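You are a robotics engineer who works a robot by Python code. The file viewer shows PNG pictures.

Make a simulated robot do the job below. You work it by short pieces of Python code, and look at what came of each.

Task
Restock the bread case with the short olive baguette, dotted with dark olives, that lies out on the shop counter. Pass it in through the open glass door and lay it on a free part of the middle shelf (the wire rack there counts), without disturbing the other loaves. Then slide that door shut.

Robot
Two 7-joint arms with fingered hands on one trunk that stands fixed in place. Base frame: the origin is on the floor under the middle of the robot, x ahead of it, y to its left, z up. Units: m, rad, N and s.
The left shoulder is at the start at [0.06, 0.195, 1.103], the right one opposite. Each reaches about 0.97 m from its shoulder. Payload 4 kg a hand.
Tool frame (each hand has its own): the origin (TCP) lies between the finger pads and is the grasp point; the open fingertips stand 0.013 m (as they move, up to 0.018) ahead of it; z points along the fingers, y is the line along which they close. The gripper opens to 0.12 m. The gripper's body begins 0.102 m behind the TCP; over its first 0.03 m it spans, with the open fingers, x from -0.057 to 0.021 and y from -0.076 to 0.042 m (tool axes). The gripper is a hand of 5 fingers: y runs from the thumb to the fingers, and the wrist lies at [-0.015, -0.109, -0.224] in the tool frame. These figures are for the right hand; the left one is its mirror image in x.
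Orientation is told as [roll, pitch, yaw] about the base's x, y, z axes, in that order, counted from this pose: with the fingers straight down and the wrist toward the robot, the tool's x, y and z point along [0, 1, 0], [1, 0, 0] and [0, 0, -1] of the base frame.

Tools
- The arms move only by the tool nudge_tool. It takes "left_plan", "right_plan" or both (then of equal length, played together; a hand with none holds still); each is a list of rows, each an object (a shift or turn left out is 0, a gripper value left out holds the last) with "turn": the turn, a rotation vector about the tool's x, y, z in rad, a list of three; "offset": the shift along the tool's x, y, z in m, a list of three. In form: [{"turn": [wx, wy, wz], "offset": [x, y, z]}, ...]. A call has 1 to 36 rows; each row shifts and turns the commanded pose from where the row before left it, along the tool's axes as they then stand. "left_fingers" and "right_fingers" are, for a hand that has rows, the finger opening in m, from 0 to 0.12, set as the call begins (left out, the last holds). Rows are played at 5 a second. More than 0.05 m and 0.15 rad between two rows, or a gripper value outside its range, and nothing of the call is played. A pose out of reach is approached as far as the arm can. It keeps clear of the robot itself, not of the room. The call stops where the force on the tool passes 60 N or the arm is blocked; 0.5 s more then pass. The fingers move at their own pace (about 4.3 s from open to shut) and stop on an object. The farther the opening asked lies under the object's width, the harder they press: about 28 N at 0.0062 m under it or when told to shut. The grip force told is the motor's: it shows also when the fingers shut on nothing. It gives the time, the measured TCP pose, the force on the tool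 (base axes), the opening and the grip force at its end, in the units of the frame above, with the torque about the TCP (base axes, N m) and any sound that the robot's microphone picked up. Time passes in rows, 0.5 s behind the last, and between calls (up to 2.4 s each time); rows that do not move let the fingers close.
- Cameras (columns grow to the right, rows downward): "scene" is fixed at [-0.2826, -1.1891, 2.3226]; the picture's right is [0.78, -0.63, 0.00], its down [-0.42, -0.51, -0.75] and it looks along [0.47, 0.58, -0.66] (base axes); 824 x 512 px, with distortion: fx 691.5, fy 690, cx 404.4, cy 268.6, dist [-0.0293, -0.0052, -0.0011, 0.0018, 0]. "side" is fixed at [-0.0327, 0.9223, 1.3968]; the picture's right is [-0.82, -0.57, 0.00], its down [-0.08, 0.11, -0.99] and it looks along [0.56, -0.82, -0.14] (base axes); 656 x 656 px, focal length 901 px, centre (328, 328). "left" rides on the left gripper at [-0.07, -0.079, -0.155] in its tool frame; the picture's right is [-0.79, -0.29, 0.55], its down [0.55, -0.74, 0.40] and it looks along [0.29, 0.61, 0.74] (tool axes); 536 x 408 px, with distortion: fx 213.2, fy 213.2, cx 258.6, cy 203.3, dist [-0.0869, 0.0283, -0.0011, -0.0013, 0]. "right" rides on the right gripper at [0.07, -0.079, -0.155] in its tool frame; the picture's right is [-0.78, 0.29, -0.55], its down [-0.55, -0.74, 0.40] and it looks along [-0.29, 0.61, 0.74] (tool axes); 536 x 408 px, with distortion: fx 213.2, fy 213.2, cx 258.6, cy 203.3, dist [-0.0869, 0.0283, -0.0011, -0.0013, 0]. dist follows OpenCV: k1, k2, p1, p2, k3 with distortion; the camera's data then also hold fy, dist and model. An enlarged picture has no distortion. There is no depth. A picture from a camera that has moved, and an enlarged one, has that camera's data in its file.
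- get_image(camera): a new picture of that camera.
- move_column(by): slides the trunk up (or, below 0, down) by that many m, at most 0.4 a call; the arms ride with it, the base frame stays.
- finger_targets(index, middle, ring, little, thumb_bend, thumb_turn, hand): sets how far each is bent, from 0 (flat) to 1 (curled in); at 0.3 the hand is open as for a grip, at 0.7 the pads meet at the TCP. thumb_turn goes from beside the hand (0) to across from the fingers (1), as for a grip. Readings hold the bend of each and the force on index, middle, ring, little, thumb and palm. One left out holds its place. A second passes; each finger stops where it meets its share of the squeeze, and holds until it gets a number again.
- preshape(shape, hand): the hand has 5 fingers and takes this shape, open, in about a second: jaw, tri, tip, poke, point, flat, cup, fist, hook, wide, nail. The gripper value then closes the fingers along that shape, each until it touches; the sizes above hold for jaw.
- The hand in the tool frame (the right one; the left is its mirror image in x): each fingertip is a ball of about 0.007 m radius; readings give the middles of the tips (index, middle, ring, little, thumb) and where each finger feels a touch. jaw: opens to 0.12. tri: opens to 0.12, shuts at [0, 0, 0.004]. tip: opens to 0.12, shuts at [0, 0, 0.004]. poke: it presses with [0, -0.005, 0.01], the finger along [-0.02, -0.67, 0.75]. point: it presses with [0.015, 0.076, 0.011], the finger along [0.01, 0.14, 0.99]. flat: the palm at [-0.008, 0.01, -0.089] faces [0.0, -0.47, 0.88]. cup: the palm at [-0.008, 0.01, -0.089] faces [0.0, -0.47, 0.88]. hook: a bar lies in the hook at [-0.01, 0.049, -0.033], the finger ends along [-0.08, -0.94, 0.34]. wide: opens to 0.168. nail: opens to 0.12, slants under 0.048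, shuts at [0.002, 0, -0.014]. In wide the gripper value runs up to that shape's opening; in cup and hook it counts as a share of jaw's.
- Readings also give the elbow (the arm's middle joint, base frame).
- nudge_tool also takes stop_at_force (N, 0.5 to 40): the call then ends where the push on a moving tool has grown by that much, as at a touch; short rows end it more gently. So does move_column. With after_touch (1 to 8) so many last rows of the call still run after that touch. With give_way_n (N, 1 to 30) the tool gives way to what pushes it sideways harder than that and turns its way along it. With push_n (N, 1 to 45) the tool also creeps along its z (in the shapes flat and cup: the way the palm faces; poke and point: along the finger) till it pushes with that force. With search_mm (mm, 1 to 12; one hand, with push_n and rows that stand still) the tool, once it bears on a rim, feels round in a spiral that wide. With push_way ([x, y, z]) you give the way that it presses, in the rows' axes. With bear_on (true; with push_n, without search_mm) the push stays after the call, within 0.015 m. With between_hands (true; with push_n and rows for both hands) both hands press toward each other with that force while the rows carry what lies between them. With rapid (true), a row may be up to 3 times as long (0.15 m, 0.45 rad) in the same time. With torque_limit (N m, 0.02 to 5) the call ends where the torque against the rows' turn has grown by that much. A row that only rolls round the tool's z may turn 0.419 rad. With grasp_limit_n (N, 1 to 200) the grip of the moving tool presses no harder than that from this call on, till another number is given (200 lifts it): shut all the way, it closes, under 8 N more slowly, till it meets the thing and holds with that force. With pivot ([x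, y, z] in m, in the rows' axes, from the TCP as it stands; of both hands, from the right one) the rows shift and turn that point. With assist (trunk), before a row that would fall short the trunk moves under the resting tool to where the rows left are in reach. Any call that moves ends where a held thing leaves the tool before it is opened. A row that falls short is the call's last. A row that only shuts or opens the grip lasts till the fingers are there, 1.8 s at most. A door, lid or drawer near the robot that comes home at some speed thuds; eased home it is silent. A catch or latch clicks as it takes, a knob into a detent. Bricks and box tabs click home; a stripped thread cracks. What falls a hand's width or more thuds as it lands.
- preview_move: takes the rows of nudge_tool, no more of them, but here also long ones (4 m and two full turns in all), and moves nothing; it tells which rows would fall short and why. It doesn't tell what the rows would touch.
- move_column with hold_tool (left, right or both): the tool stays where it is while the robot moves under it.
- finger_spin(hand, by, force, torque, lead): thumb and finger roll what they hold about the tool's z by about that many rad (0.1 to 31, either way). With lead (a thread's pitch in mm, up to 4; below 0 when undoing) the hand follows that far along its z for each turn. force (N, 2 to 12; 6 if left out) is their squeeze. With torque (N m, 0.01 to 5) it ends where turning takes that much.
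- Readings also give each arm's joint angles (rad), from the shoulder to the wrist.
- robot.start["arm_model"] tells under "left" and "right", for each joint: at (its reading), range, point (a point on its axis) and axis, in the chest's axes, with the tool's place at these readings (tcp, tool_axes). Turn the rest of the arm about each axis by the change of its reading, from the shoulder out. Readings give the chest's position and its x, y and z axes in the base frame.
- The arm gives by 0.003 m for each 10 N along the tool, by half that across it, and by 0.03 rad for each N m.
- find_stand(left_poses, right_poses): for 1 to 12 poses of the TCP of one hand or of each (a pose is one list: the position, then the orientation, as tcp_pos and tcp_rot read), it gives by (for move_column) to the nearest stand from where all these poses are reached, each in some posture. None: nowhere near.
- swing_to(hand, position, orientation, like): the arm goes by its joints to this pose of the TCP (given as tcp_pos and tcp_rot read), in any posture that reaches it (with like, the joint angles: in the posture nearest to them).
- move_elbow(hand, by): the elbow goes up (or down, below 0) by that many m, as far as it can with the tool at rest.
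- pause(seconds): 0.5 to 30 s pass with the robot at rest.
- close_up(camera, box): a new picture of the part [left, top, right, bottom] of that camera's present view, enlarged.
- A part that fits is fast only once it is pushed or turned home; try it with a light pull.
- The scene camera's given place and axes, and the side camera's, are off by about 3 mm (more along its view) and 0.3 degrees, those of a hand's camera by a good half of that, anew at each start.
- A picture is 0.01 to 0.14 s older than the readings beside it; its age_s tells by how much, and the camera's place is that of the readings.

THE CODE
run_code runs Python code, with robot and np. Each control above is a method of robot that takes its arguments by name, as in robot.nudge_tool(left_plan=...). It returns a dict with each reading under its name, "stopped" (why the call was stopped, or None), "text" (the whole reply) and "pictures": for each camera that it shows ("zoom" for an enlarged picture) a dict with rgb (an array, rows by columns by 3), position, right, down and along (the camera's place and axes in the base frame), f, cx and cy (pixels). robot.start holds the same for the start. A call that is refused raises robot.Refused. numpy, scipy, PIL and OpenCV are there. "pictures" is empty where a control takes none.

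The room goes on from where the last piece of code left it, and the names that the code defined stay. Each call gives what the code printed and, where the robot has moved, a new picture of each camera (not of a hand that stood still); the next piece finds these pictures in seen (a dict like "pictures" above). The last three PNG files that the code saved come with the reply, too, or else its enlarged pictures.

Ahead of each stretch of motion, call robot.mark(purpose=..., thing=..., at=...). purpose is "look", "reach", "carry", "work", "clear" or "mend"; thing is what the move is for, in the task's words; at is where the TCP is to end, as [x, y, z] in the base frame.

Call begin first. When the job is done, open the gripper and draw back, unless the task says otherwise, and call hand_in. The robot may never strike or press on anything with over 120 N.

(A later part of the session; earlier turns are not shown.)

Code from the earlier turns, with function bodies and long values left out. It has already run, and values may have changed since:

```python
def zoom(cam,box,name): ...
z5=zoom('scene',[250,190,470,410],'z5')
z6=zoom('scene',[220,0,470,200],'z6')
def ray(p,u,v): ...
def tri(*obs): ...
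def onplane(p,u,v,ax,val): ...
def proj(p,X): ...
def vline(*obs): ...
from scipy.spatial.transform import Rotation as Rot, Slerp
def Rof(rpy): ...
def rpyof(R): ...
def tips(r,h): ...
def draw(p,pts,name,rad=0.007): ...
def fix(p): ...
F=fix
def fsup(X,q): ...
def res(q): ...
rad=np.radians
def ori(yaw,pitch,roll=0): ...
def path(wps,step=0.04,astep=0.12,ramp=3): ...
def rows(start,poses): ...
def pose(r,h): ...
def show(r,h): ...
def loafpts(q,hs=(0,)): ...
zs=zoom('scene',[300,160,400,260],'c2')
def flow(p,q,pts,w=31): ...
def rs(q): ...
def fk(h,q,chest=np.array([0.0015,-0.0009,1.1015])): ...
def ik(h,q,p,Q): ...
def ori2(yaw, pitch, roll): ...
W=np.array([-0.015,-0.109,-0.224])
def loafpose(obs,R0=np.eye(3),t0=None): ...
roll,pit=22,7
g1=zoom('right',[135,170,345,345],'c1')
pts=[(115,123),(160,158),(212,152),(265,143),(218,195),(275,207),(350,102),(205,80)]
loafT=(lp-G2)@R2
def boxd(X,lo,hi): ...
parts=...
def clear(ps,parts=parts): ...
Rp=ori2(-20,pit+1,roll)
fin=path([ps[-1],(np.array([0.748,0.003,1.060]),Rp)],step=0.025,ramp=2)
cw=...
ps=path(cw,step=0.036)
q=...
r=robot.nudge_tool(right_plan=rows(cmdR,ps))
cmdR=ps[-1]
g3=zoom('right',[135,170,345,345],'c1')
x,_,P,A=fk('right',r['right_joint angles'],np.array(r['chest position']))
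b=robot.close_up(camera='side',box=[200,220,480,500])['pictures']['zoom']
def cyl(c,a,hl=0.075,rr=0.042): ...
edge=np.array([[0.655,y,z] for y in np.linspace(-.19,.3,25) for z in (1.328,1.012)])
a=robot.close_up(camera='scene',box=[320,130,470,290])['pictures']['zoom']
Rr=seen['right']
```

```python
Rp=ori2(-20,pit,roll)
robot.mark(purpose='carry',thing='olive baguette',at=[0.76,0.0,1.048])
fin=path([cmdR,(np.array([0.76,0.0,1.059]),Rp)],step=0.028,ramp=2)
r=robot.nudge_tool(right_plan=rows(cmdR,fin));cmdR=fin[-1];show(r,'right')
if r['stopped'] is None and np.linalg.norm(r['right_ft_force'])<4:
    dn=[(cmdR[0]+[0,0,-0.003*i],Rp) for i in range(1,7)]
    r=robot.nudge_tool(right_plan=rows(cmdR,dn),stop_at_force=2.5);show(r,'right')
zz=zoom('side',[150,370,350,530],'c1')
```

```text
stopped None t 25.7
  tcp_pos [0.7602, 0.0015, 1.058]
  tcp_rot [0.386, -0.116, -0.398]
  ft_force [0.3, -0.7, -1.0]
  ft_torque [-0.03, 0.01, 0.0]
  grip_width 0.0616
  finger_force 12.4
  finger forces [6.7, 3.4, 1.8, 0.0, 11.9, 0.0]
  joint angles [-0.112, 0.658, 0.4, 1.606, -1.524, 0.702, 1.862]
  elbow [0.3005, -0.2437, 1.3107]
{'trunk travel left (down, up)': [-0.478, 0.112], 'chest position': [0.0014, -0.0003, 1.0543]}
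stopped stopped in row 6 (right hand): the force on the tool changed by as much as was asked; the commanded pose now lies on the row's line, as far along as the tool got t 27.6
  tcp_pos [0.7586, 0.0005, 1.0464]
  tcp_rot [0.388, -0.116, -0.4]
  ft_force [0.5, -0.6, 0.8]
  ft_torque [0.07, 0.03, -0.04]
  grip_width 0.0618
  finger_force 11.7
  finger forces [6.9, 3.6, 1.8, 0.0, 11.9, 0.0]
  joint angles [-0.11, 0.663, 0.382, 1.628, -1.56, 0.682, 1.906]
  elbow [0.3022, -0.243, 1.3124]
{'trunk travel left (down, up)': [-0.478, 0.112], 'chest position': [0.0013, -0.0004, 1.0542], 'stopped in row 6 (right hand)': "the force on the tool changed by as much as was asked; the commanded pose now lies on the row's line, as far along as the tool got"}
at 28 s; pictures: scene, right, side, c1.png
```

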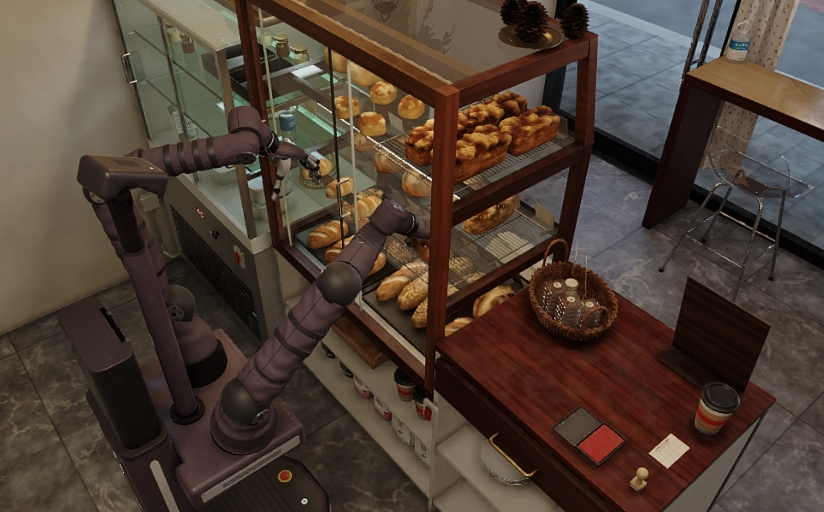

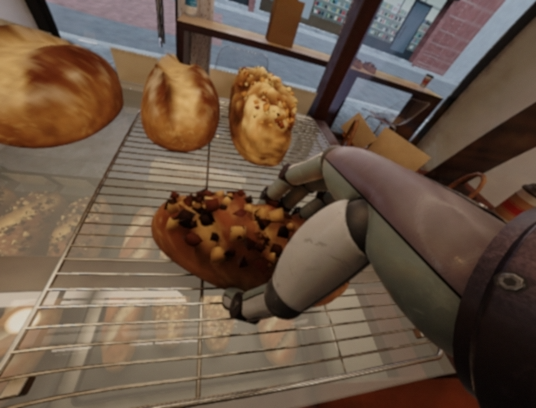

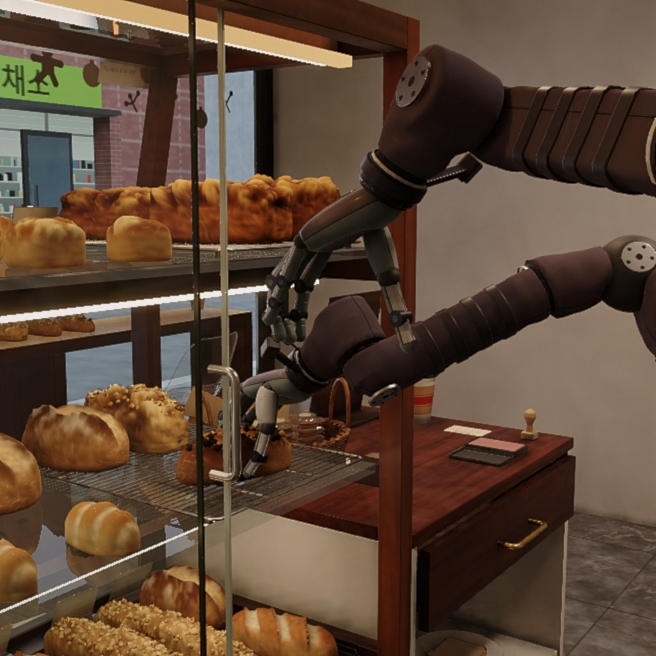

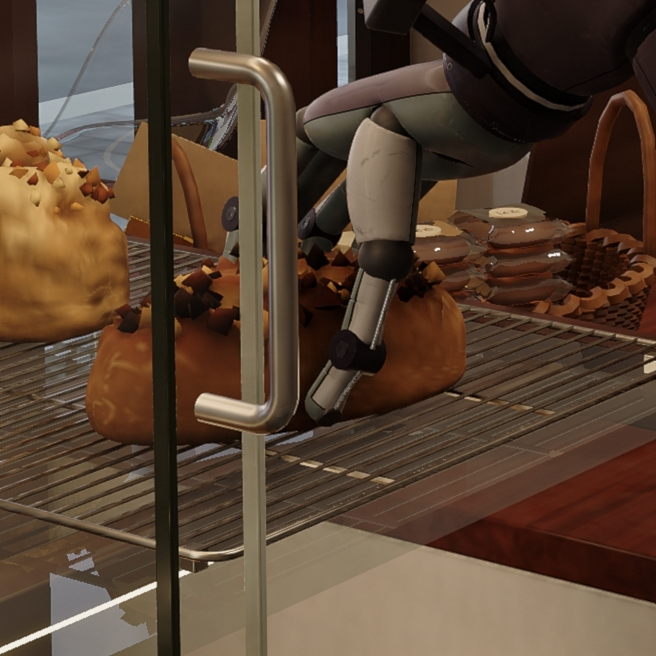

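```python
cmdR=(np.array([0.76,0.0,1.047]),Rp);cmdL=pose(r,'left');LP=np.array(r['right_tcp_pos'])+loafT@Rp.T
outW=[cmdR,(np.array([0.754,0.002,1.092]),ori2(-20,18,22)),(np.array([0.70,0.0,1.125]),ori2(-20,20,20)),(np.array([0.56,-0.045,1.15]),ori2(-22,12,13)),(np.array([0.48,-0.2,1.18]),ori2(-25,5,6)),(np.array([0.41,-0.53,1.19]),ori2(-40,0,0))]
outp=path(outW,step=0.042)
ftO=np.array([[0.006,0.057,0.005],[-0.011,0.057,0.005],[-0.028,0.057,0],[-0.043,0.058,-0.017],[0,-0.057,0.003]])
dense=path(outW,step=0.004,astep=0.012)
print('tips to loaf',np.min([np.linalg.norm((p+ftO@Q.T)[:,None]-LP[None],axis=2).min(1) for p,Q in dense],0))
clear(outp,{k:v for k,v in parts.items() if k!='loaf'});print(len(outp))
print(robot.preview_move(right_plan=rows(cmdR,outp))['text'])
def oriL(yaw,tilt): return ori2(yaw,0,-(90-tilt))
ch=np.array(r['chest position'])
for tilt in (20,30,40):
  for y0,y1 in ((86,72),):
    H=np.array([0.600,0.1895,1.158]);RH=oriL(y0,tilt);preH=(H+[-0.05,0,0.015],RH)
    app=path([cmdL,preH],astep=0.11)
    sl=path([(H,RH),(H+[0,-0.36,0],oriL(y1,tilt))],step=0.04)
    q=r['left_joint angles'];print('tilt',tilt,len(app),RH[:,2])
    al=app+[(H,RH)]+sl
    for i,(p,Q) in enumerate(al):
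        q=ik('left',q,p+[0,0,1.1015-ch[2]],Q)
        if i%4==0 or i==len(al)-1:print(i,np.round(q,2),fk('left',q,ch)[2][[3,5]].ravel())
    print(robot.preview_move(left_plan=rows(cmdL,al))['text'])
```

```text
tips to loaf [0.0275 0.0249 0.0239 0.0302 0.0195]
fingers {'post/side': 0.048, 'door': 0.183, 'handle': 0.206, 'top': 0.113, 'lamp': 0.072, 'rack': 0.02, 'lefthand': 0.214, 'leftcam': 0.294}
cam {'post/side': 0.177, 'door': 0.071, 'handle': 0.097, 'top': 0.06, 'lamp': 0.059, 'rack': 0.167, 'lefthand': 0.059, 'leftcam': 0.082}
wrist {'post/side': 0.072, 'door': 0.104, 'handle': 0.117, 'top': 0.018, 'lamp': 0.044, 'rack': 0.136, 'lefthand': 0.073, 'leftcam': 0.038}
flange {'post/side': 0.112, 'door': 0.136, 'handle': 0.158, 'top': 0.069, 'lamp': 0.057, 'rack': 0.093, 'lefthand': 0.132, 'leftcam': 0.157}
22
every row is in reach
right fingertips at the last pose, as now bent (base frame): [[0.443, -0.55, 1.183], [0.432, -0.563, 1.184], [0.419, -0.575, 1.188], [0.409, -0.585, 1.203], [0.379, -0.504, 1.184]]
tilt 20 19 [ 0.9374 -0.0655 -0.342 ]
0 [-0.3  -0.23  0.27  1.86 -0.6   1.13  0.64] [0.0146 0.3181 1.3833 0.3445 0.1982 1.4847]
4 [-0.19 -0.34  0.3   2.1  -0.76  0.84  1.11] [-0.0254  0.3167  1.3757  0.3185  0.2054  1.4339]
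8 [ 0.08 -0.44  0.45  2.36 -1.15  0.56  1.87] [-0.0557  0.2849  1.3767  0.2997  0.1911  1.3701]
12 [ 0.34 -0.44  0.6   2.52 -1.76  0.57  2.87] [-0.0479  0.2518  1.3868  0.2983  0.1569  1.3053]
16 [ 0.38 -0.21  0.76  2.56 -1.89  1.01  3.5 ] [0.0265 0.2753 1.3977 0.3188 0.1095 1.2478]
20 [ 0.41  0.13  0.84  2.43 -2.    1.3   3.6 ] [0.1375 0.3158 1.3783 0.3766 0.0854 1.2204]
24 [ 0.09  0.48  0.89  2.28 -1.94  1.64  3.56] [ 0.2458  0.2859  1.3422  0.3686 -0.0387  1.2204]
28 [-0.26  0.8   0.82  1.97 -1.98  1.8   3.49] [ 0.3147  0.1824  1.3009  0.3625 -0.1732  1.2204]
30 [-0.34  0.87  0.8   1.87 -2.    1.81  3.46] [ 0.3216  0.152   1.2902  0.3614 -0.2068  1.2204]
left hand would fall short: row 18, 19, 20, 21, 22, 23, 24, 25, 26, 27, 28, 29, 30, 31 (row 18: joint 4, 6, 7 at its end (1 is at the shoulder); short by 0.007 m and 0.105 rad; the last pose is in reach with the trunk moved by 0.1 m; with assist the robot looks for a place from which the rows are in reach)
left fingertips at the last pose, as now bent (base frame): [[0.626, -0.11, 1.163], [0.621, -0.109, 1.147], [0.611, -0.104, 1.133], [0.59, -0.097, 1.125], [0.58, -0.236, 1.159]]
tilt 30 19 [ 0.8639 -0.0604 -0.5   ]
0 [-0.3  -0.23  0.27  1.86 -0.6   1.13  0.64] [0.0154 0.3179 1.3835 0.345  0.1975 1.4851]
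4 [-0.19 -0.32  0.31  2.07 -0.77  0.9   1.11] [-0.0161  0.3162  1.3783  0.3252  0.1985  1.4399]
8 [-0.01 -0.37  0.42  2.28 -1.08  0.72  1.78] [-0.0366  0.2973  1.3793  0.3121  0.1816  1.3855]
12 [ 0.17 -0.35  0.56  2.43 -1.46  0.74  2.56] [-0.0265  0.2784  1.3875  0.3137  0.1491  1.3312]
16 [ 0.24 -0.18  0.69  2.47 -1.64  1.04  3.19] [0.0319 0.2853 1.3957 0.3335 0.1069 1.2825]
20 [ 0.26  0.09  0.73  2.35 -1.76  1.23  3.35] [0.1255 0.3055 1.3846 0.3906 0.0842 1.2569]
24 [-0.    0.41  0.83  2.19 -1.74  1.54  3.37] [ 0.224   0.2753  1.3582  0.3825 -0.0412  1.2569]
28 [-0.32  0.74  0.79  1.89 -1.79  1.72  3.33] [ 0.297   0.1771  1.3177  0.3761 -0.1772  1.2569]
30 [-0.4   0.82  0.78  1.79 -1.81  1.74  3.3 ] [ 0.3053  0.1469  1.3062  0.3749 -0.2111  1.2569]
left hand would fall short: row 18, 19, 20, 21, 22, 23, 24, 25, 26, 27, 28, 29, 30, 31 (row 18: joint 6, 7 at its end (1 is at the shoulder); short by 0.003 m and 0.052 rad; the last pose is in reach with the trunk moved by 0.1 m; with assist the robot looks for a place from which the rows are in reach)
left fingertips at the last pose, as now bent (base frame): [[0.626, -0.11, 1.162], [0.618, -0.108, 1.147], [0.606, -0.103, 1.135], [0.585, -0.095, 1.131], [0.58, -0.236, 1.158]]
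tilt 40 18 [ 0.7642 -0.0534 -0.6428]
0 [-0.3  -0.23  0.27  1.85 -0.6   1.14  0.64] [0.016  0.3177 1.3836 0.3455 0.1968 1.4852]
4 [-0.2  -0.29  0.32  2.05 -0.79  0.95  1.14] [-0.0076  0.3148  1.3806  0.3315  0.191   1.4427]
8 [-0.05 -0.31  0.43  2.23 -1.07  0.85  1.79] [-0.0165  0.3019  1.3831  0.3258  0.1688  1.3937]
12 [ 0.06 -0.25  0.54  2.34 -1.33  0.94  2.48] [0.0057 0.2929 1.3904 0.335  0.1344 1.3465]
16 [ 0.09 -0.09  0.63  2.34 -1.44  1.17  3.01] [0.0599 0.2948 1.3942 0.3588 0.0977 1.3084]
20 [ 0.07  0.15  0.65  2.21 -1.54  1.29  3.11] [0.143  0.2962 1.3836 0.4091 0.0594 1.2903]
24 [-0.19  0.47  0.74  2.02 -1.55  1.56  3.17] [ 0.2355  0.2427  1.3587  0.4004 -0.0794  1.2903]
28 [-0.45  0.77  0.72  1.7  -1.62  1.69  3.12] [ 0.289   0.1456  1.3208  0.3945 -0.2059  1.2903]
29 [-0.47  0.8   0.72  1.67 -1.63  1.7   3.11] [ 0.2913  0.1353  1.3167  0.3941 -0.2174  1.2903]
left hand would fall short: row 23, 24, 25, 26, 27, 28, 29, 30 (row 23: the arm would meet the other arm; short by 0.004 m and 0.0 rad; the last pose is in reach with the trunk moved by -0.15 m; with assist the robot looks for a place from which the rows are in reach)
left fingertips at the last pose, as now bent (base frame): [[0.627, -0.11, 1.162], [0.617, -0.107, 1.149], [0.603, -0.102, 1.139], [0.581, -0.093, 1.139], [0.58, -0.236, 1.159]]
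at 28 s; pictures: scene, side
```

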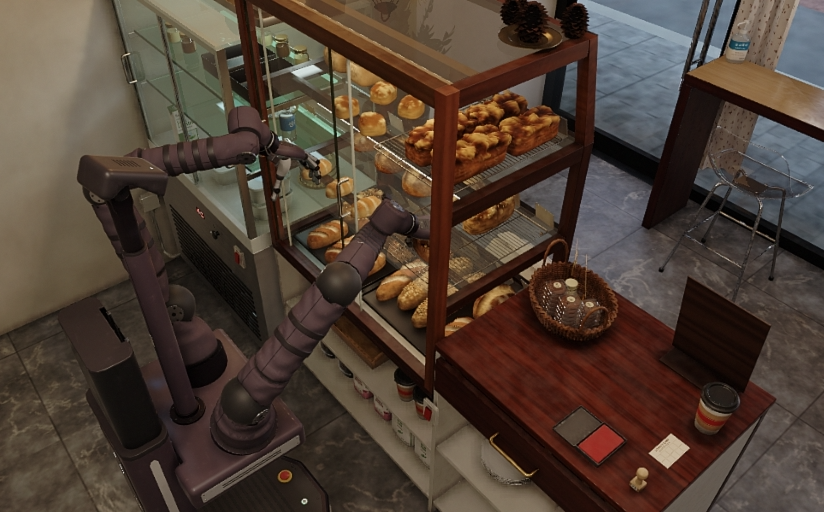

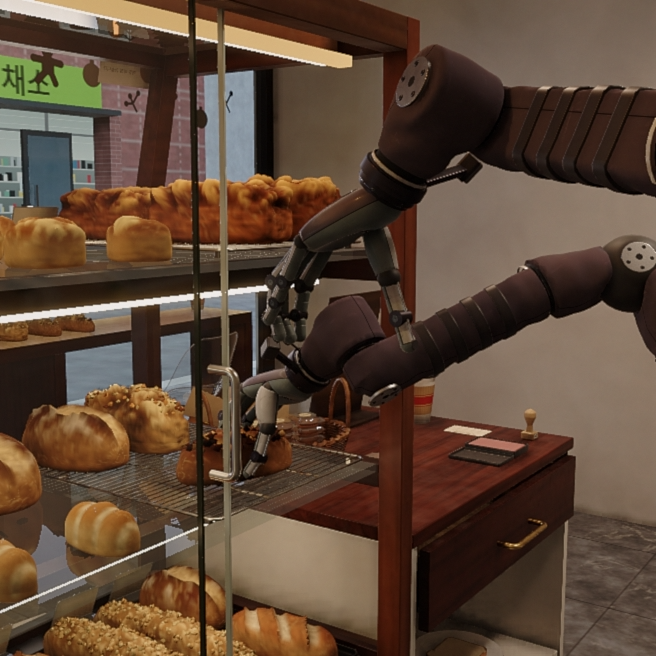

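```python
def oriL(yaw,tilt,rl): return Rot.from_euler('z',rad(yaw-90)).as_matrix()@Rot.from_euler('x',rad(rl)).as_matrix()@ori2(90,0,-(90-tilt))
for tilt,rl in ((30,15),(28,22),(35,15)):
    H=np.array([0.600,0.1895,1.16]);RH=oriL(84,tilt,rl);preH=(H+[-0.045,0,0.012],RH)
    app=path([cmdL,preH],astep=0.125)
    sl=path([(H,RH),(H+[0,-0.36,0],oriL(72,tilt,rl))],step=0.08,ramp=1)
    al=[cmdL]*8+app+[(H,RH)]+sl+[(H+[-0.09,-0.34,0.03],oriL(72,tilt,rl))]
    ar=outp+[outp[-1]]*(len(al)-len(outp))
    q=r['left_joint angles'];Qs=[]
    for p,Q in al:q=ik('left',q,p+[0,0,1.1015-ch[2]],Q);Qs.append(q)
    print(tilt,rl,len(app),len(al),np.max(Qs,0));print(H+np.array([[-.006,.0125,.005],[.011,.0125,.005],[.027,.0125,0],[0,-.0125,.004]])@RH.T)
    print(robot.preview_move(left_plan=rows(cmdL,al),right_plan=rows(cmdR,ar))['text'][:300])
```

```text
30 15 16 31 [ 0.2583  0.8921  0.8721  2.5126 -0.59    2.0184  3.2819]
[[0.6085 0.2    1.1658]
 [0.6004 0.2047 1.1516]
 [0.5885 0.2089 1.1406]
 [0.6022 0.1776 1.1548]]
left hand would fall short: row 25, 26, 27, 28, 29, 30, 31 (row 25: joint 1, 6, 7 at its end (1 is at the shoulder); short by 0.036 m and 0.0 rad; the last pose is in reach with the trunk moved by -0.2 m; with assist the robot looks for a place from which the rows are in reach)
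left fingertips at th
28 22 15 30 [ 0.2712  0.922   0.8527  2.5504 -0.59    2.0911  3.2965]
[[0.6083 0.1992 1.1674]
 [0.6009 0.2056 1.1535]
 [0.5895 0.2112 1.1426]
 [0.6024 0.1783 1.1536]]
left hand would fall short: row 24, 25, 26, 27, 28, 29, 30 (row 24: joint 1, 6, 7 at its end (1 is at the shoulder); short by 0.045 m and 0.0 rad; the last pose is in reach with the trunk moved by -0.2 m; with assist the robot looks for a place from which the rows are in reach)
left fingertips at th
35 15 15 30 [ 0.1941  0.8869  0.851   2.4621 -0.59    2.0021  3.1705]
[[0.6087 0.2002 1.1652]
 [0.5994 0.2048 1.1518]
 [0.5865 0.2088 1.1419]
 [0.6021 0.1777 1.1545]]
left hand would fall short: row 24, 25, 26, 27, 28, 29, 30 (row 24: joint 1, 7 at its end (1 is at the shoulder); short by 0.034 m and 0.0 rad; the last pose is in reach with the trunk moved by -0.15 m; with assist the robot looks for a place from which the rows are in reach)
left fingertips at the
at 28 s; pictures: scene, side
```

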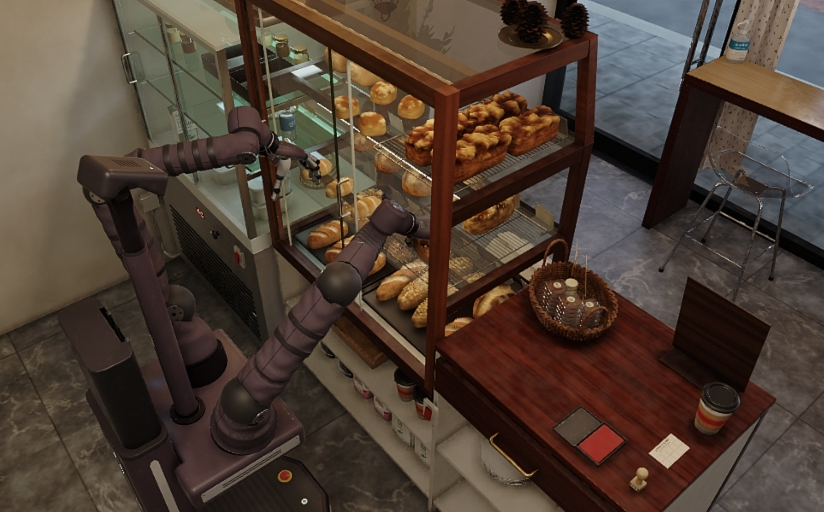

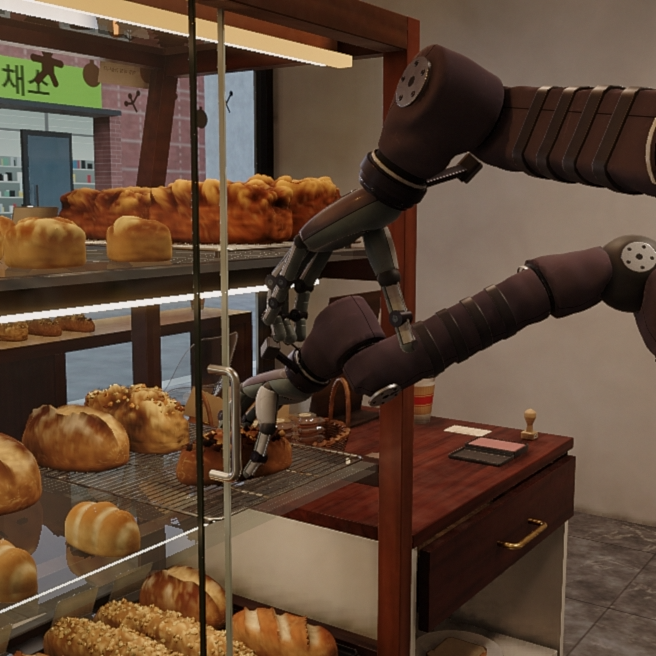

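```python
for tilt,rl,y0,y1 in ((30,0,80,60),(30,5,82,55),(30,8,82,50),(35,0,82,65),(35,0,82,55),(40,0,84,72),(40,0,84,62),(35,6,82,58),(25,5,80,50)):
    H=np.array([0.600,0.1895,1.17]);RH=oriL(y0,tilt,rl);preH=(H+[-0.045,0,0.012],RH)
    app=path([cmdL,preH],astep=0.125)
    sl=path([(H,RH),(H+[0,-0.36,0],oriL(y1,tilt,rl))],step=0.05,ramp=1)
    al=[cmdL]*8+app+[(H,RH)]+sl+[(H+[-0.09,-0.31,0.03],oriL(y1,tilt,rl))]
    ar=outp+[outp[-1]]*(len(al)-len(outp))
    q=r['left_joint angles'];Qs=[]
    for p,Q in al:q=ik('left',q,p+[0,0,1.1015-ch[2]],Q);Qs.append(q)
    print(tilt,rl,y0,y1,len(app),len(al),np.max(Qs,0)[[3,5,6]],robot.preview_move(left_plan=rows(cmdL,al),right_plan=rows(cmdR,ar))['text'].split('\n')[0][:200])
```

```text
30 0 80 60 16 34 [2.4682 1.5282 3.2981] left hand would fall short: row 26, 27, 28, 29, 30, 31, 32, 33, 34 (row 26: joint 1, 7 at its end (1 is at the shoulder); short by 0.025 m and 0.017 rad; the last pose is in reach with the trunk moved
30 5 82 55 16 34 [2.4752 1.4656 3.2904] left hand would fall short: row 26, 27, 28, 29, 30, 31, 32, 33, 34 (row 26: joint 1, 7 at its end (1 is at the shoulder); short by 0.041 m and 0.052 rad; the last pose is in reach with the trunk moved
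30 8 82 50 16 34 [2.4847 1.3991 3.2818] left hand would fall short: row 26, 27, 28, 29, 30, 31, 32, 33, 34 (row 26: joint 1, 7 at its end (1 is at the shoulder); short by 0.042 m and 0.052 rad; the last pose is in reach with the trunk moved
35 0 82 65 16 34 [2.4018 1.6205 3.2077] left hand would fall short: row 26, 27, 28, 29, 30, 31, 32, 33, 34 (row 26: joint 1, 7 at its end (1 is at the shoulder); short by 0.035 m and 0.017 rad; the last pose is in reach with the trunk moved
35 0 82 55 16 34 [2.4018 1.3921 3.1677] left hand would fall short: row 26, 27, 28, 29, 30, 31, 32, 33, 34 (row 26: joint 1, 7 at its end (1 is at the shoulder); short by 0.032 m and 0.035 rad; the last pose is in reach with the trunk moved
40 0 84 72 16 34 [2.3304 1.7498 3.1748] every row is in reach
40 0 84 62 16 34 [2.3304 1.5446 3.0821] every row is in reach
35 6 82 58 16 34 [2.4235 1.5414 3.1601] left hand would fall short: row 26, 27, 28, 29, 30, 31, 32, 33, 34 (row 26: joint 1, 7 at its end (1 is at the shoulder); short by 0.041 m and 0.035 rad; the last pose is in reach with the trunk moved
25 5 80 50 16 34 [2.5318 1.3806 3.433 ] left hand would fall short: row 26, 27, 28, 29, 30, 31, 32, 33, 34 (row 26: joint 1, 7 at its end (1 is at the shoulder); short by 0.024 m and 0.035 rad; the last pose is in reach with the trunk moved
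at 28 s; pictures: scene, side
```

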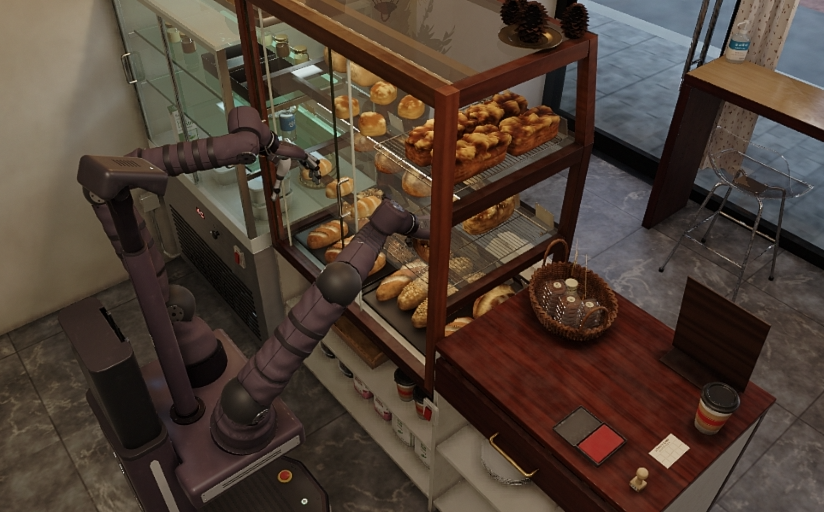

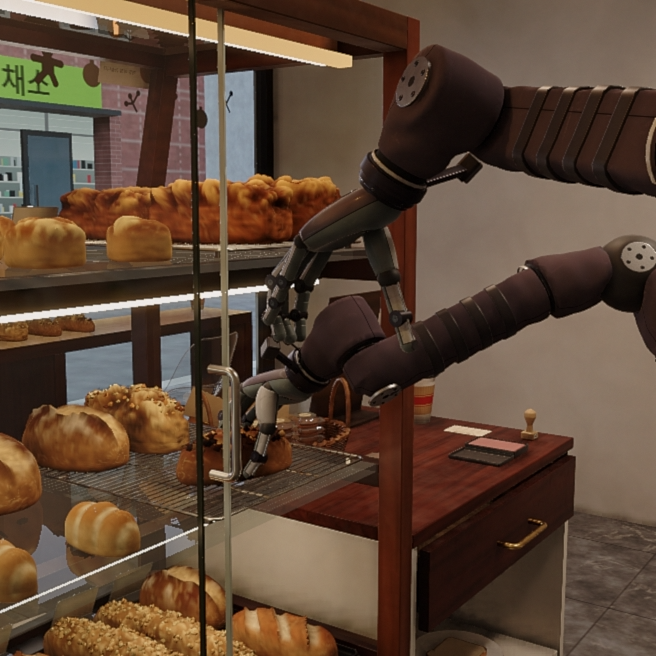

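```python
for tilt,rl,y0,y1 in ((44,0,84,72),(44,0,90,82),(42,0,88,78),(46,0,84,74)):
    H=np.array([0.600,0.1895,1.155]);RH=oriL(y0,tilt,rl);preH=(H+[-0.045,0,0.02],RH)
    app=path([cmdL,preH],astep=0.125)
    sl=path([(H,RH),(H+[0,-0.37,0],oriL(y1,tilt,rl))],step=0.05,ramp=1)
    al=[cmdL]*8+app+[(H,RH)]+sl+[(H+[-0.09,-0.31,0.03],oriL(y1,tilt,rl))]
    ar=outp+[outp[-1]]*(len(al)-len(outp))
    q=r['left_joint angles'];Qs=[]
    for p,Q in al:q=ik('left',q,p+[0,0,1.1015-ch[2]],Q);Qs.append(q)
    print(tilt,rl,y0,y1,len(app),len(al),np.max(Qs,0)[[3,5,6]],robot.preview_move(left_plan=rows(cmdL,al),right_plan=rows(cmdR,ar))['text'].split('\n')[0][:200])
print([round(float(np.linalg.norm((pl+Ql@(W*[-1,1,1]))-(pr+Qr@W))),2) for (pl,Ql),(pr,Qr) in zip(al,ar)])
```

```text
44 0 84 72 16 34 [2.294  1.7332 3.1324] every row is in reach
44 0 90 82 16 34 [2.2707 1.9044 3.233 ] every row is in reach
42 0 88 78 16 34 [2.3034 1.8428 3.2301] every row is in reach
46 0 84 74 15 33 [2.2682 1.7682 3.1147] every row is in reach
[0.42, 0.4, 0.37, 0.34, 0.31, 0.29, 0.28, 0.29, 0.3, 0.31, 0.33, 0.36, 0.38, 0.41, 0.43, 0.46, 0.48, 0.51, 0.54, 0.56, 0.58, 0.58, 0.58, 0.59, 0.55, 0.51, 0.47, 0.43, 0.39, 0.35, 0.31, 0.27, 0.3]
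at 28 s; pictures: scene, side
```

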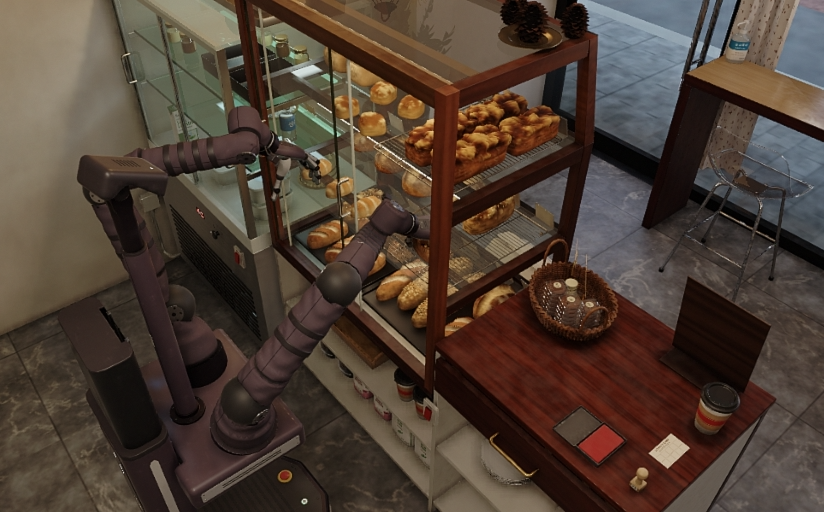

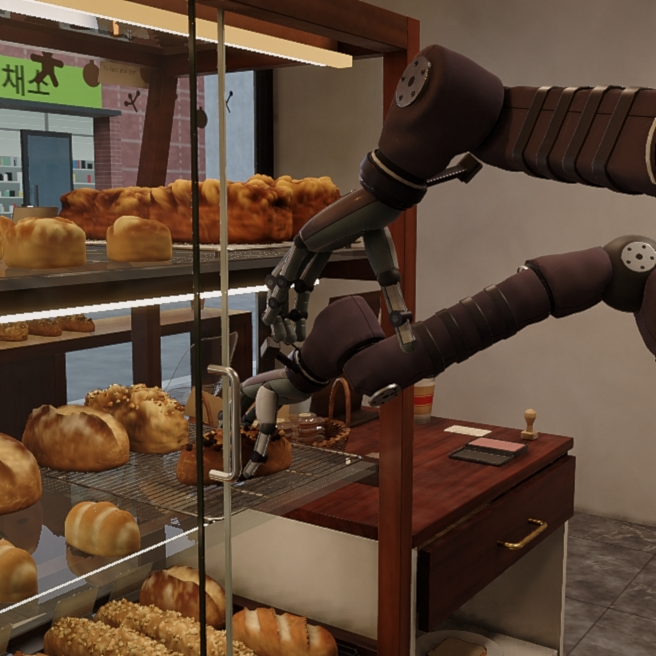

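```python
robot.mark(purpose='clear',thing='olive baguette',at=outp[-1][0].tolist())
r=robot.nudge_tool(right_plan=[{}],right_fingers=0.098);show(r,'right')
if r['right_grip_width']>0.09:
    r=robot.nudge_tool(right_plan=rows(cmdR,outp));cmdR=outp[-1];show(r,'right')
zz=zoom('side',[150,370,350,530],'c1');zl=zoom('left',[200,20,500,280],'c2')
```

```text
stopped None t 28.7
  tcp_pos [0.759, 0.0002, 1.0463]
  tcp_rot [0.385, -0.115, -0.4]
  ft_force [-0.2, -0.4, 0.5]
  ft_torque [0.03, 0.02, 0.0]
  grip_width 0.0958
  finger_force 0.0
  finger forces [0.0, 0.1, 0.0, 0.0, 0.0, 0.0]
  joint angles [-0.11, 0.665, 0.38, 1.627, -1.562, 0.682, 1.906]
  elbow [0.3022, -0.243, 1.3124]
{'trunk travel left (down, up)': [-0.478, 0.112], 'chest position': [0.0013, -0.0003, 1.0543]}
stopped None t 34.3
  tcp_pos [0.4086, -0.5289, 1.1891]
  tcp_rot [-0.002, 0.0, -0.701]
  ft_force [0.3, -0.6, 0.2]
  ft_torque [-0.01, -0.01, 0.0]
  grip_width 0.0958
  finger_force 0.0
  finger forces [0.1, 0.0, 0.1, 0.1, 0.1, 0.0]
  joint angles [0.009, -0.325, -0.223, 1.873, -0.764, 0.951, 0.607]
  elbow [-0.0161, -0.3192, 1.3807]
{'trunk travel left (down, up)': [-0.478, 0.112], 'chest position': [0.0016, -0.0005, 1.0568]}
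at 34 s; pictures: scene, right, side, c1.png, c2.png
```

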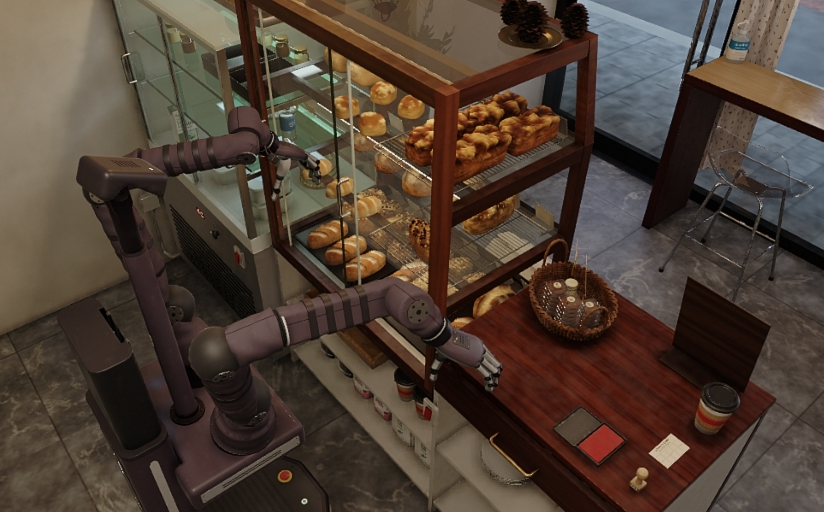

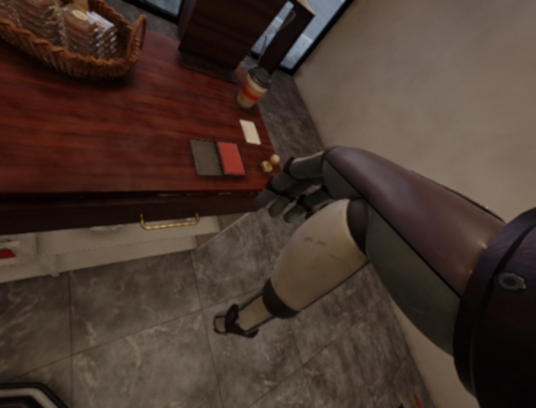

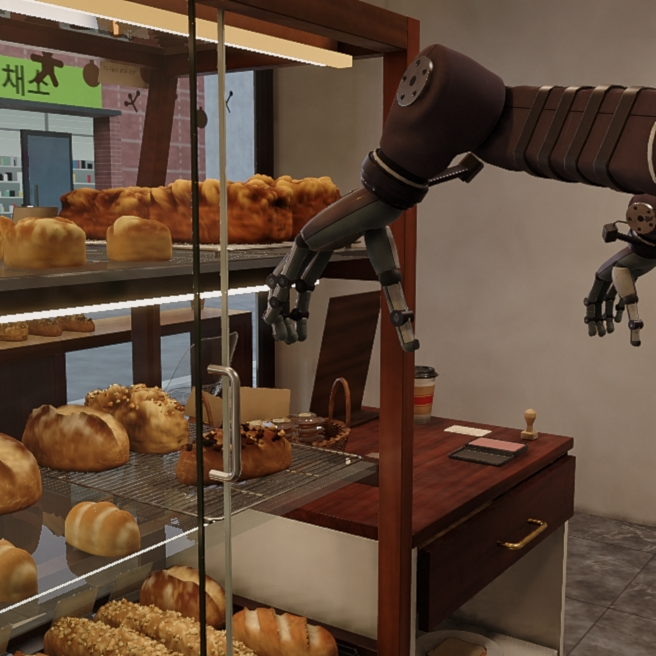

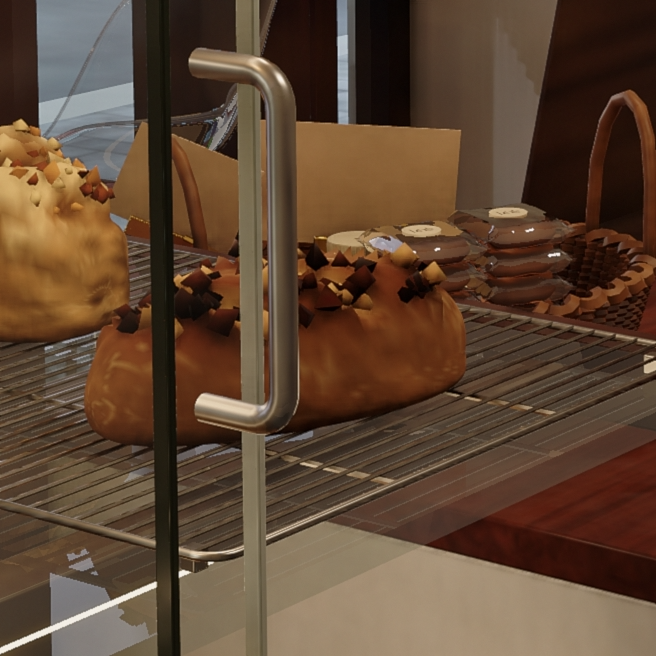

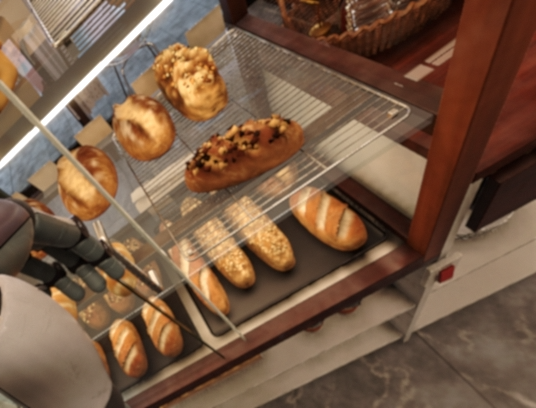

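```python
cmdL=pose(r,'left');print(cmdL[0])
H=np.array([0.5995,0.1895,1.158]);RH=oriL(86,44,0);preH=(H+[-0.042,0,0.018],RH)
app=path([cmdL,preH],astep=0.125)
robot.mark(purpose='reach',thing='glass door handle',at=H.tolist())
r=robot.nudge_tool(left_plan=rows(cmdL,app),left_fingers=0.034);cmdL=app[-1];show(r,'left')
ft=np.array(r['left_fingertips'])@RH.T;print(H+ft)
bar=np.array([[0.5977,0.1895,z] for z in np.linspace(1.11,1.205,6)]+[[0.6212,0.2208,z] for z in np.linspace(1.11,1.205,6)])
b=robot.close_up(camera='side',box=[180,320,360,500])['pictures']['zoom'];draw(F(b),np.r_[tips(r,'left'),H+ft],'c1')
a=robot.close_up(camera='scene',box=[295,165,385,235])['pictures']['zoom'];draw(F(a),np.r_[tips(r,'left'),H+ft],'c2')
c=robot.close_up(camera='left',box=[170,110,390,290])['pictures']['zoom'];draw(c,bar,'c3',0.0055)
```

```text
[0.4547 0.1787 1.266 ]
stopped None t 38.5
  tcp_pos [0.5559, 0.1898, 1.177]
  tcp_rot [-0.803, 0.004, 1.499]
  ft_force [0.8, -0.6, 0.4]
  ft_torque [-0.01, 0.02, 0.02]
  grip_width 0.034
  finger_force 0.1
  finger forces [0.0, 0.0, 0.0, 0.0, 0.0, 0.0]
  joint angles [0.037, -0.042, 0.585, 2.267, -1.375, 1.225, 2.948]
  elbow [0.0763, 0.2958, 1.3922]
{'trunk travel left (down, up)': [-0.478, 0.112], 'chest position': [0.0017, -0.0006, 1.0568]}
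[[0.6094 0.2131 1.1584]
 [0.596  0.2131 1.1472]
 [0.5827 0.2157 1.1384]
 [0.5613 0.2198 1.1385]
 [0.6014 0.1649 1.1552]]
at 38 s; pictures: scene, left, side, c1.png, c2.png, c3.png
```

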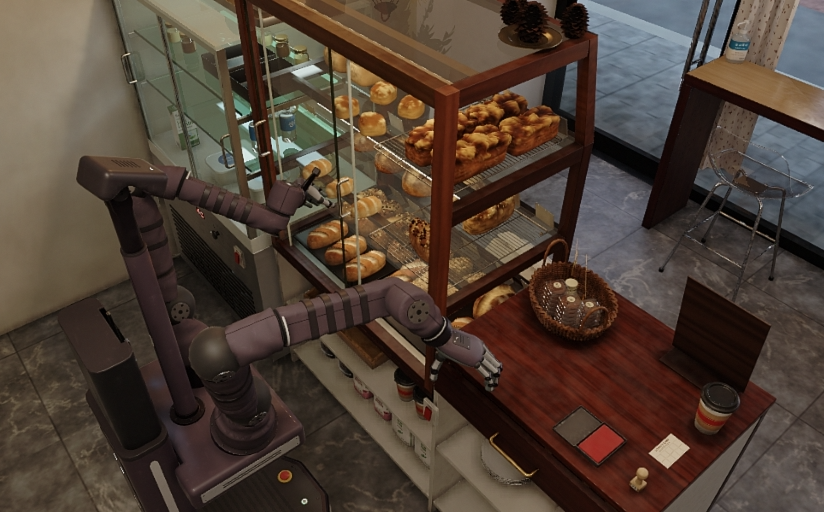

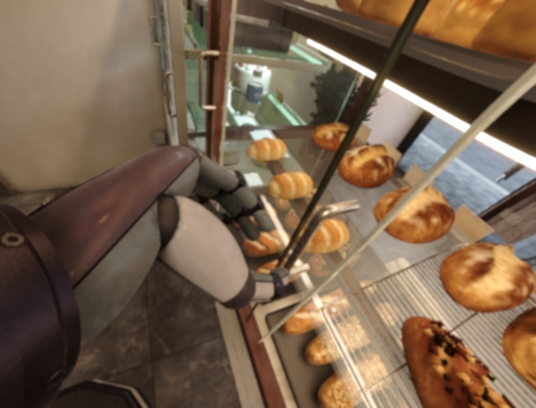

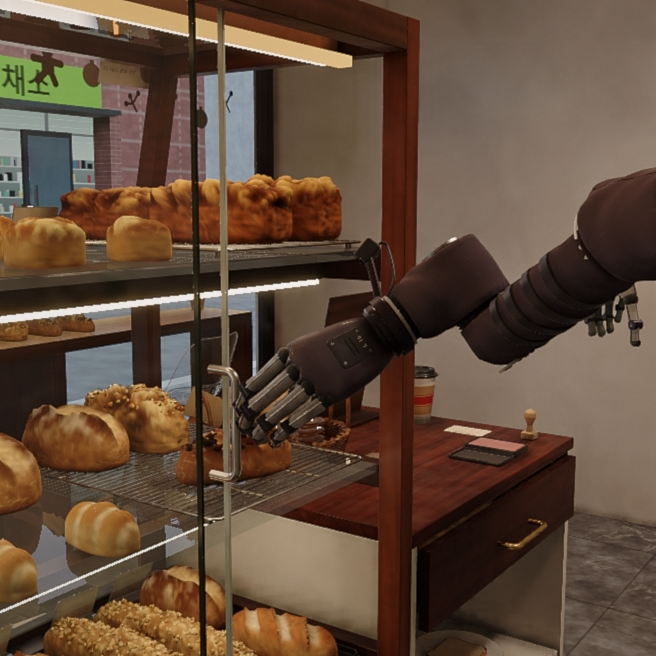

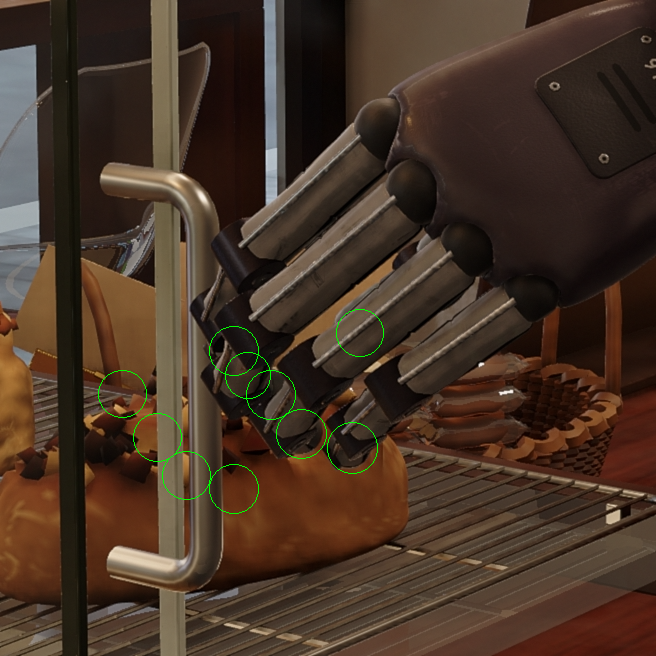

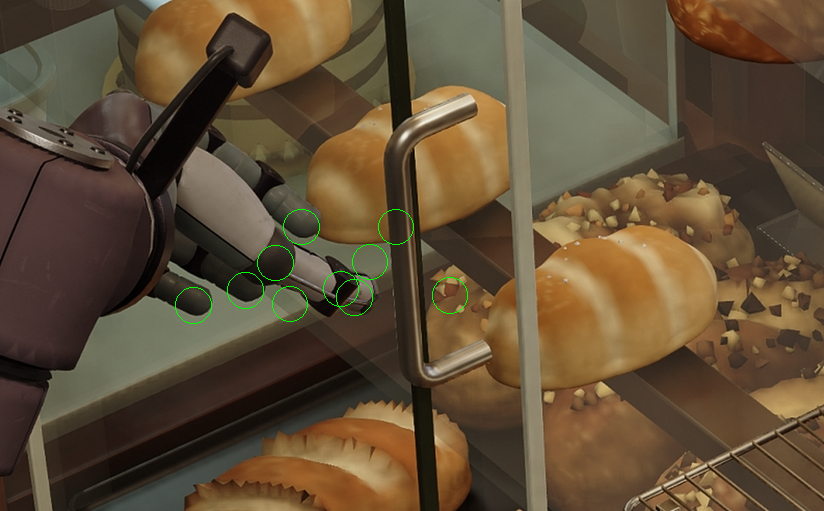

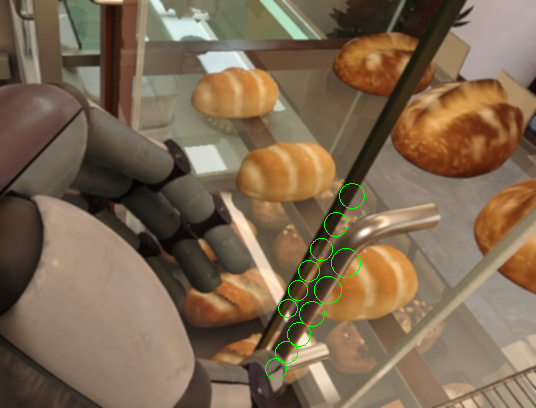

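```python
H=np.array([0.599,0.1885,1.158])
inn=path([cmdL,(H,RH)],step=0.018,ramp=2)
r=robot.nudge_tool(left_plan=rows(cmdL,inn));cmdL=inn[-1];show(r,'left');print(tips(r,'left'))
if r['stopped'] is None and np.linalg.norm(r['left_ft_force'])<4 and max(r['left_finger forces'])<1.5:
    r=robot.nudge_tool(left_plan=[{}],left_fingers=0.0,grasp_limit_n=16);show(r,'left');print(tips(r,'left'));print(r['left_fingertips'],r.get('left_touch'))
a=zoom('scene',[300,165,390,235],'c2');c=zoom('left',[170,130,390,310],'c3')
```

```text
stopped None t 39.7
  tcp_pos [0.5996, 0.1905, 1.1573]
  tcp_rot [-0.803, 0.0, 1.499]
  ft_force [0.5, 0.0, -0.2]
  ft_torque [0.01, -0.02, 0.03]
  grip_width 0.034
  finger_force 0.2
  finger forces [0.0, 0.1, 0.1, 0.1, 0.0, 0.0]
  joint angles [0.054, 0.087, 0.557, 2.197, -1.471, 1.227, 2.988]
  elbow [0.1216, 0.2983, 1.3843]
{'trunk travel left (down, up)': [-0.478, 0.112], 'chest position': [0.0019, -0.0006, 1.0568]}
[[0.6096 0.214  1.1577]
 [0.5961 0.2141 1.1465]
 [0.5829 0.2168 1.1377]
 [0.5614 0.2209 1.1378]
 [0.6014 0.1659 1.1545]]
stopped None t 41.7
  tcp_pos [0.5989, 0.1896, 1.1583]
  tcp_rot [-0.801, 0.002, 1.499]
  ft_force [3.8, -0.5, 0.0]
  ft_torque [0.03, 0.02, -0.04]
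  grip_width 0.0019
  finger_force 15.6
  finger forces [6.3, 5.7, 0.1, 0.0, 11.0, 0.0]
  joint angles [0.054, 0.091, 0.557, 2.194, -1.475, 1.227, 2.986]
  elbow [0.1245, 0.299, 1.3884]
{'trunk travel left (down, up)': [-0.478, 0.112], 'chest position': [0.002, 0.0002, 1.0549]}
[[0.6072 0.1928 1.1593]
 [0.5947 0.2014 1.1476]
 [0.5795 0.1942 1.1385]
 [0.5594 0.1983 1.1384]
 [0.6011 0.182  1.1567]]
[[-0.0063, 0.0038, 0.0051], [0.0112, 0.0115, 0.0038], [0.0279, 0.0032, -0.0003], [0.0422, 0.0059, -0.0149], [-0.0008, -0.0074, 0.0031]] [[-0.0029, 0.0041, 0.0001], [0.011, 0.0067, 0.0055], None, None, [0.001, -0.0033, 0.0012]]
at 42 s; pictures: scene, left, side, c2.png, c3.png
```

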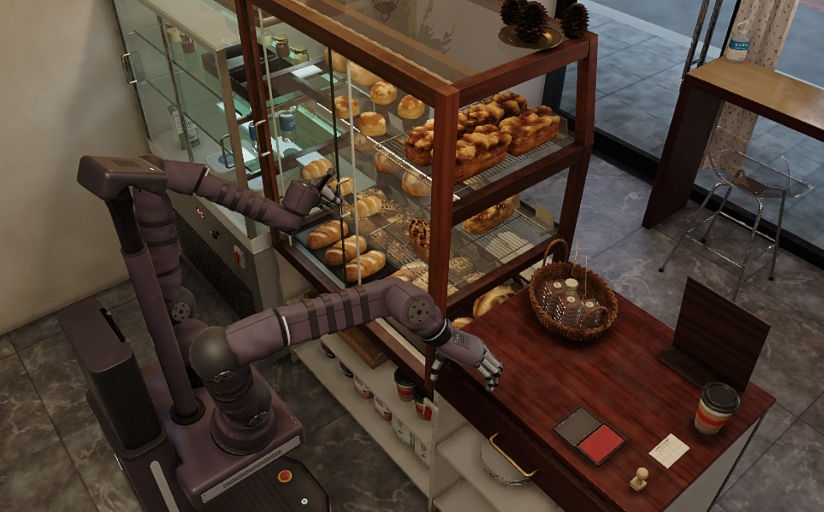

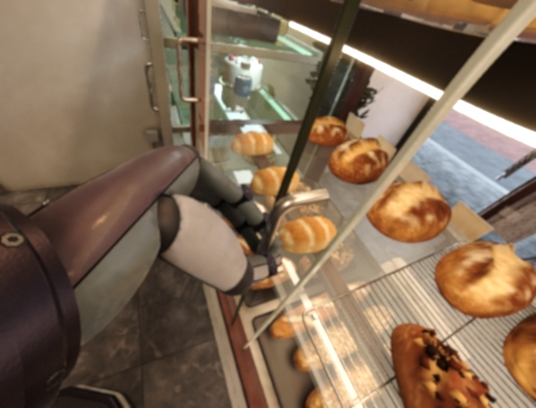

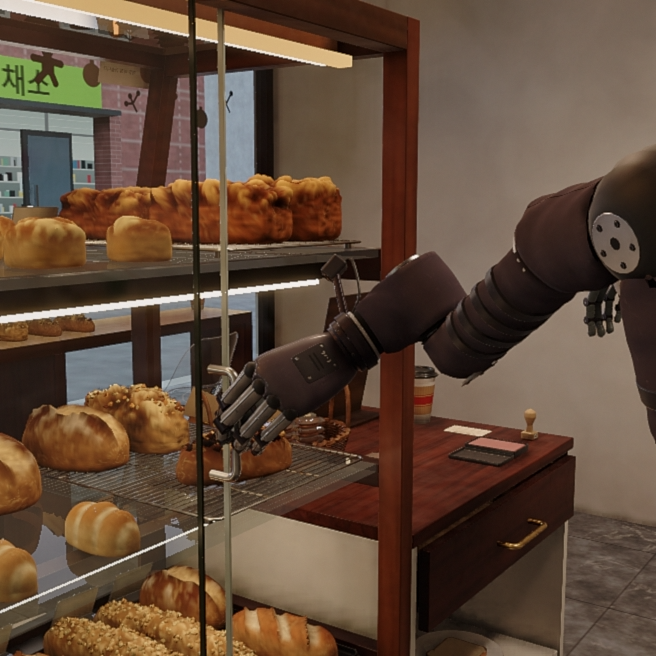

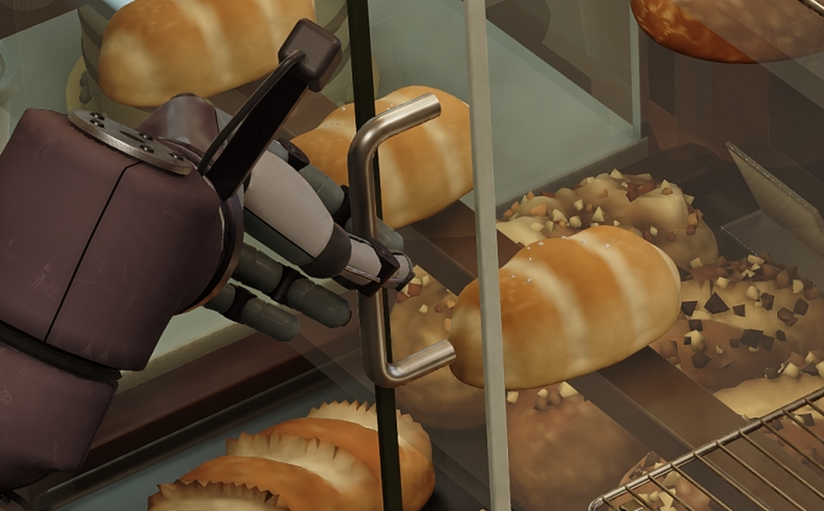

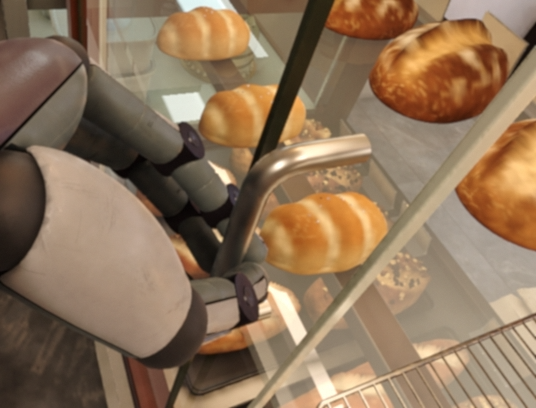

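```python
print('far light edge',vline((F(z6),196,25),(F(zs),57,40),(F(zs),110,435),(seen['left'],213,8),(seen['left'],208,110)))
print('bottoms',onplane(F(zs),110,437,2,0.71),onplane(F(z5),415,281,2,0.71))
print('tops',onplane(F(z6),196,23,2,1.62),onplane(F(z6),421,154,2,1.62))
RE=oriL(77,44,0)
sl=path([cmdL,(H+[-0.0005,-0.335,0],RE)],step=0.028,ramp=4)
print(len(sl),robot.preview_move(left_plan=rows(cmdL,sl+[(H+[0,-0.375,0],RE)]))['text'])
```

```text
far light edge (array([0.6428, 0.611 ]), array([ 0.0015, -0.0003, -0.0012,  0.0018, -0.0017]))
bottoms [0.6369 0.6025 0.71  ] [0.634  0.1624 0.71  ]
tops [0.5971 0.5183 1.62  ] [0.5947 0.1006 1.62  ]
15 every row is in reach
left fingertips at the last pose, as now bent (base frame): [[0.606, -0.183, 1.159], [0.596, -0.174, 1.148], [0.58, -0.177, 1.139], [0.561, -0.171, 1.139], [0.599, -0.194, 1.158]]
at 42 s; pictures: scene, side
```

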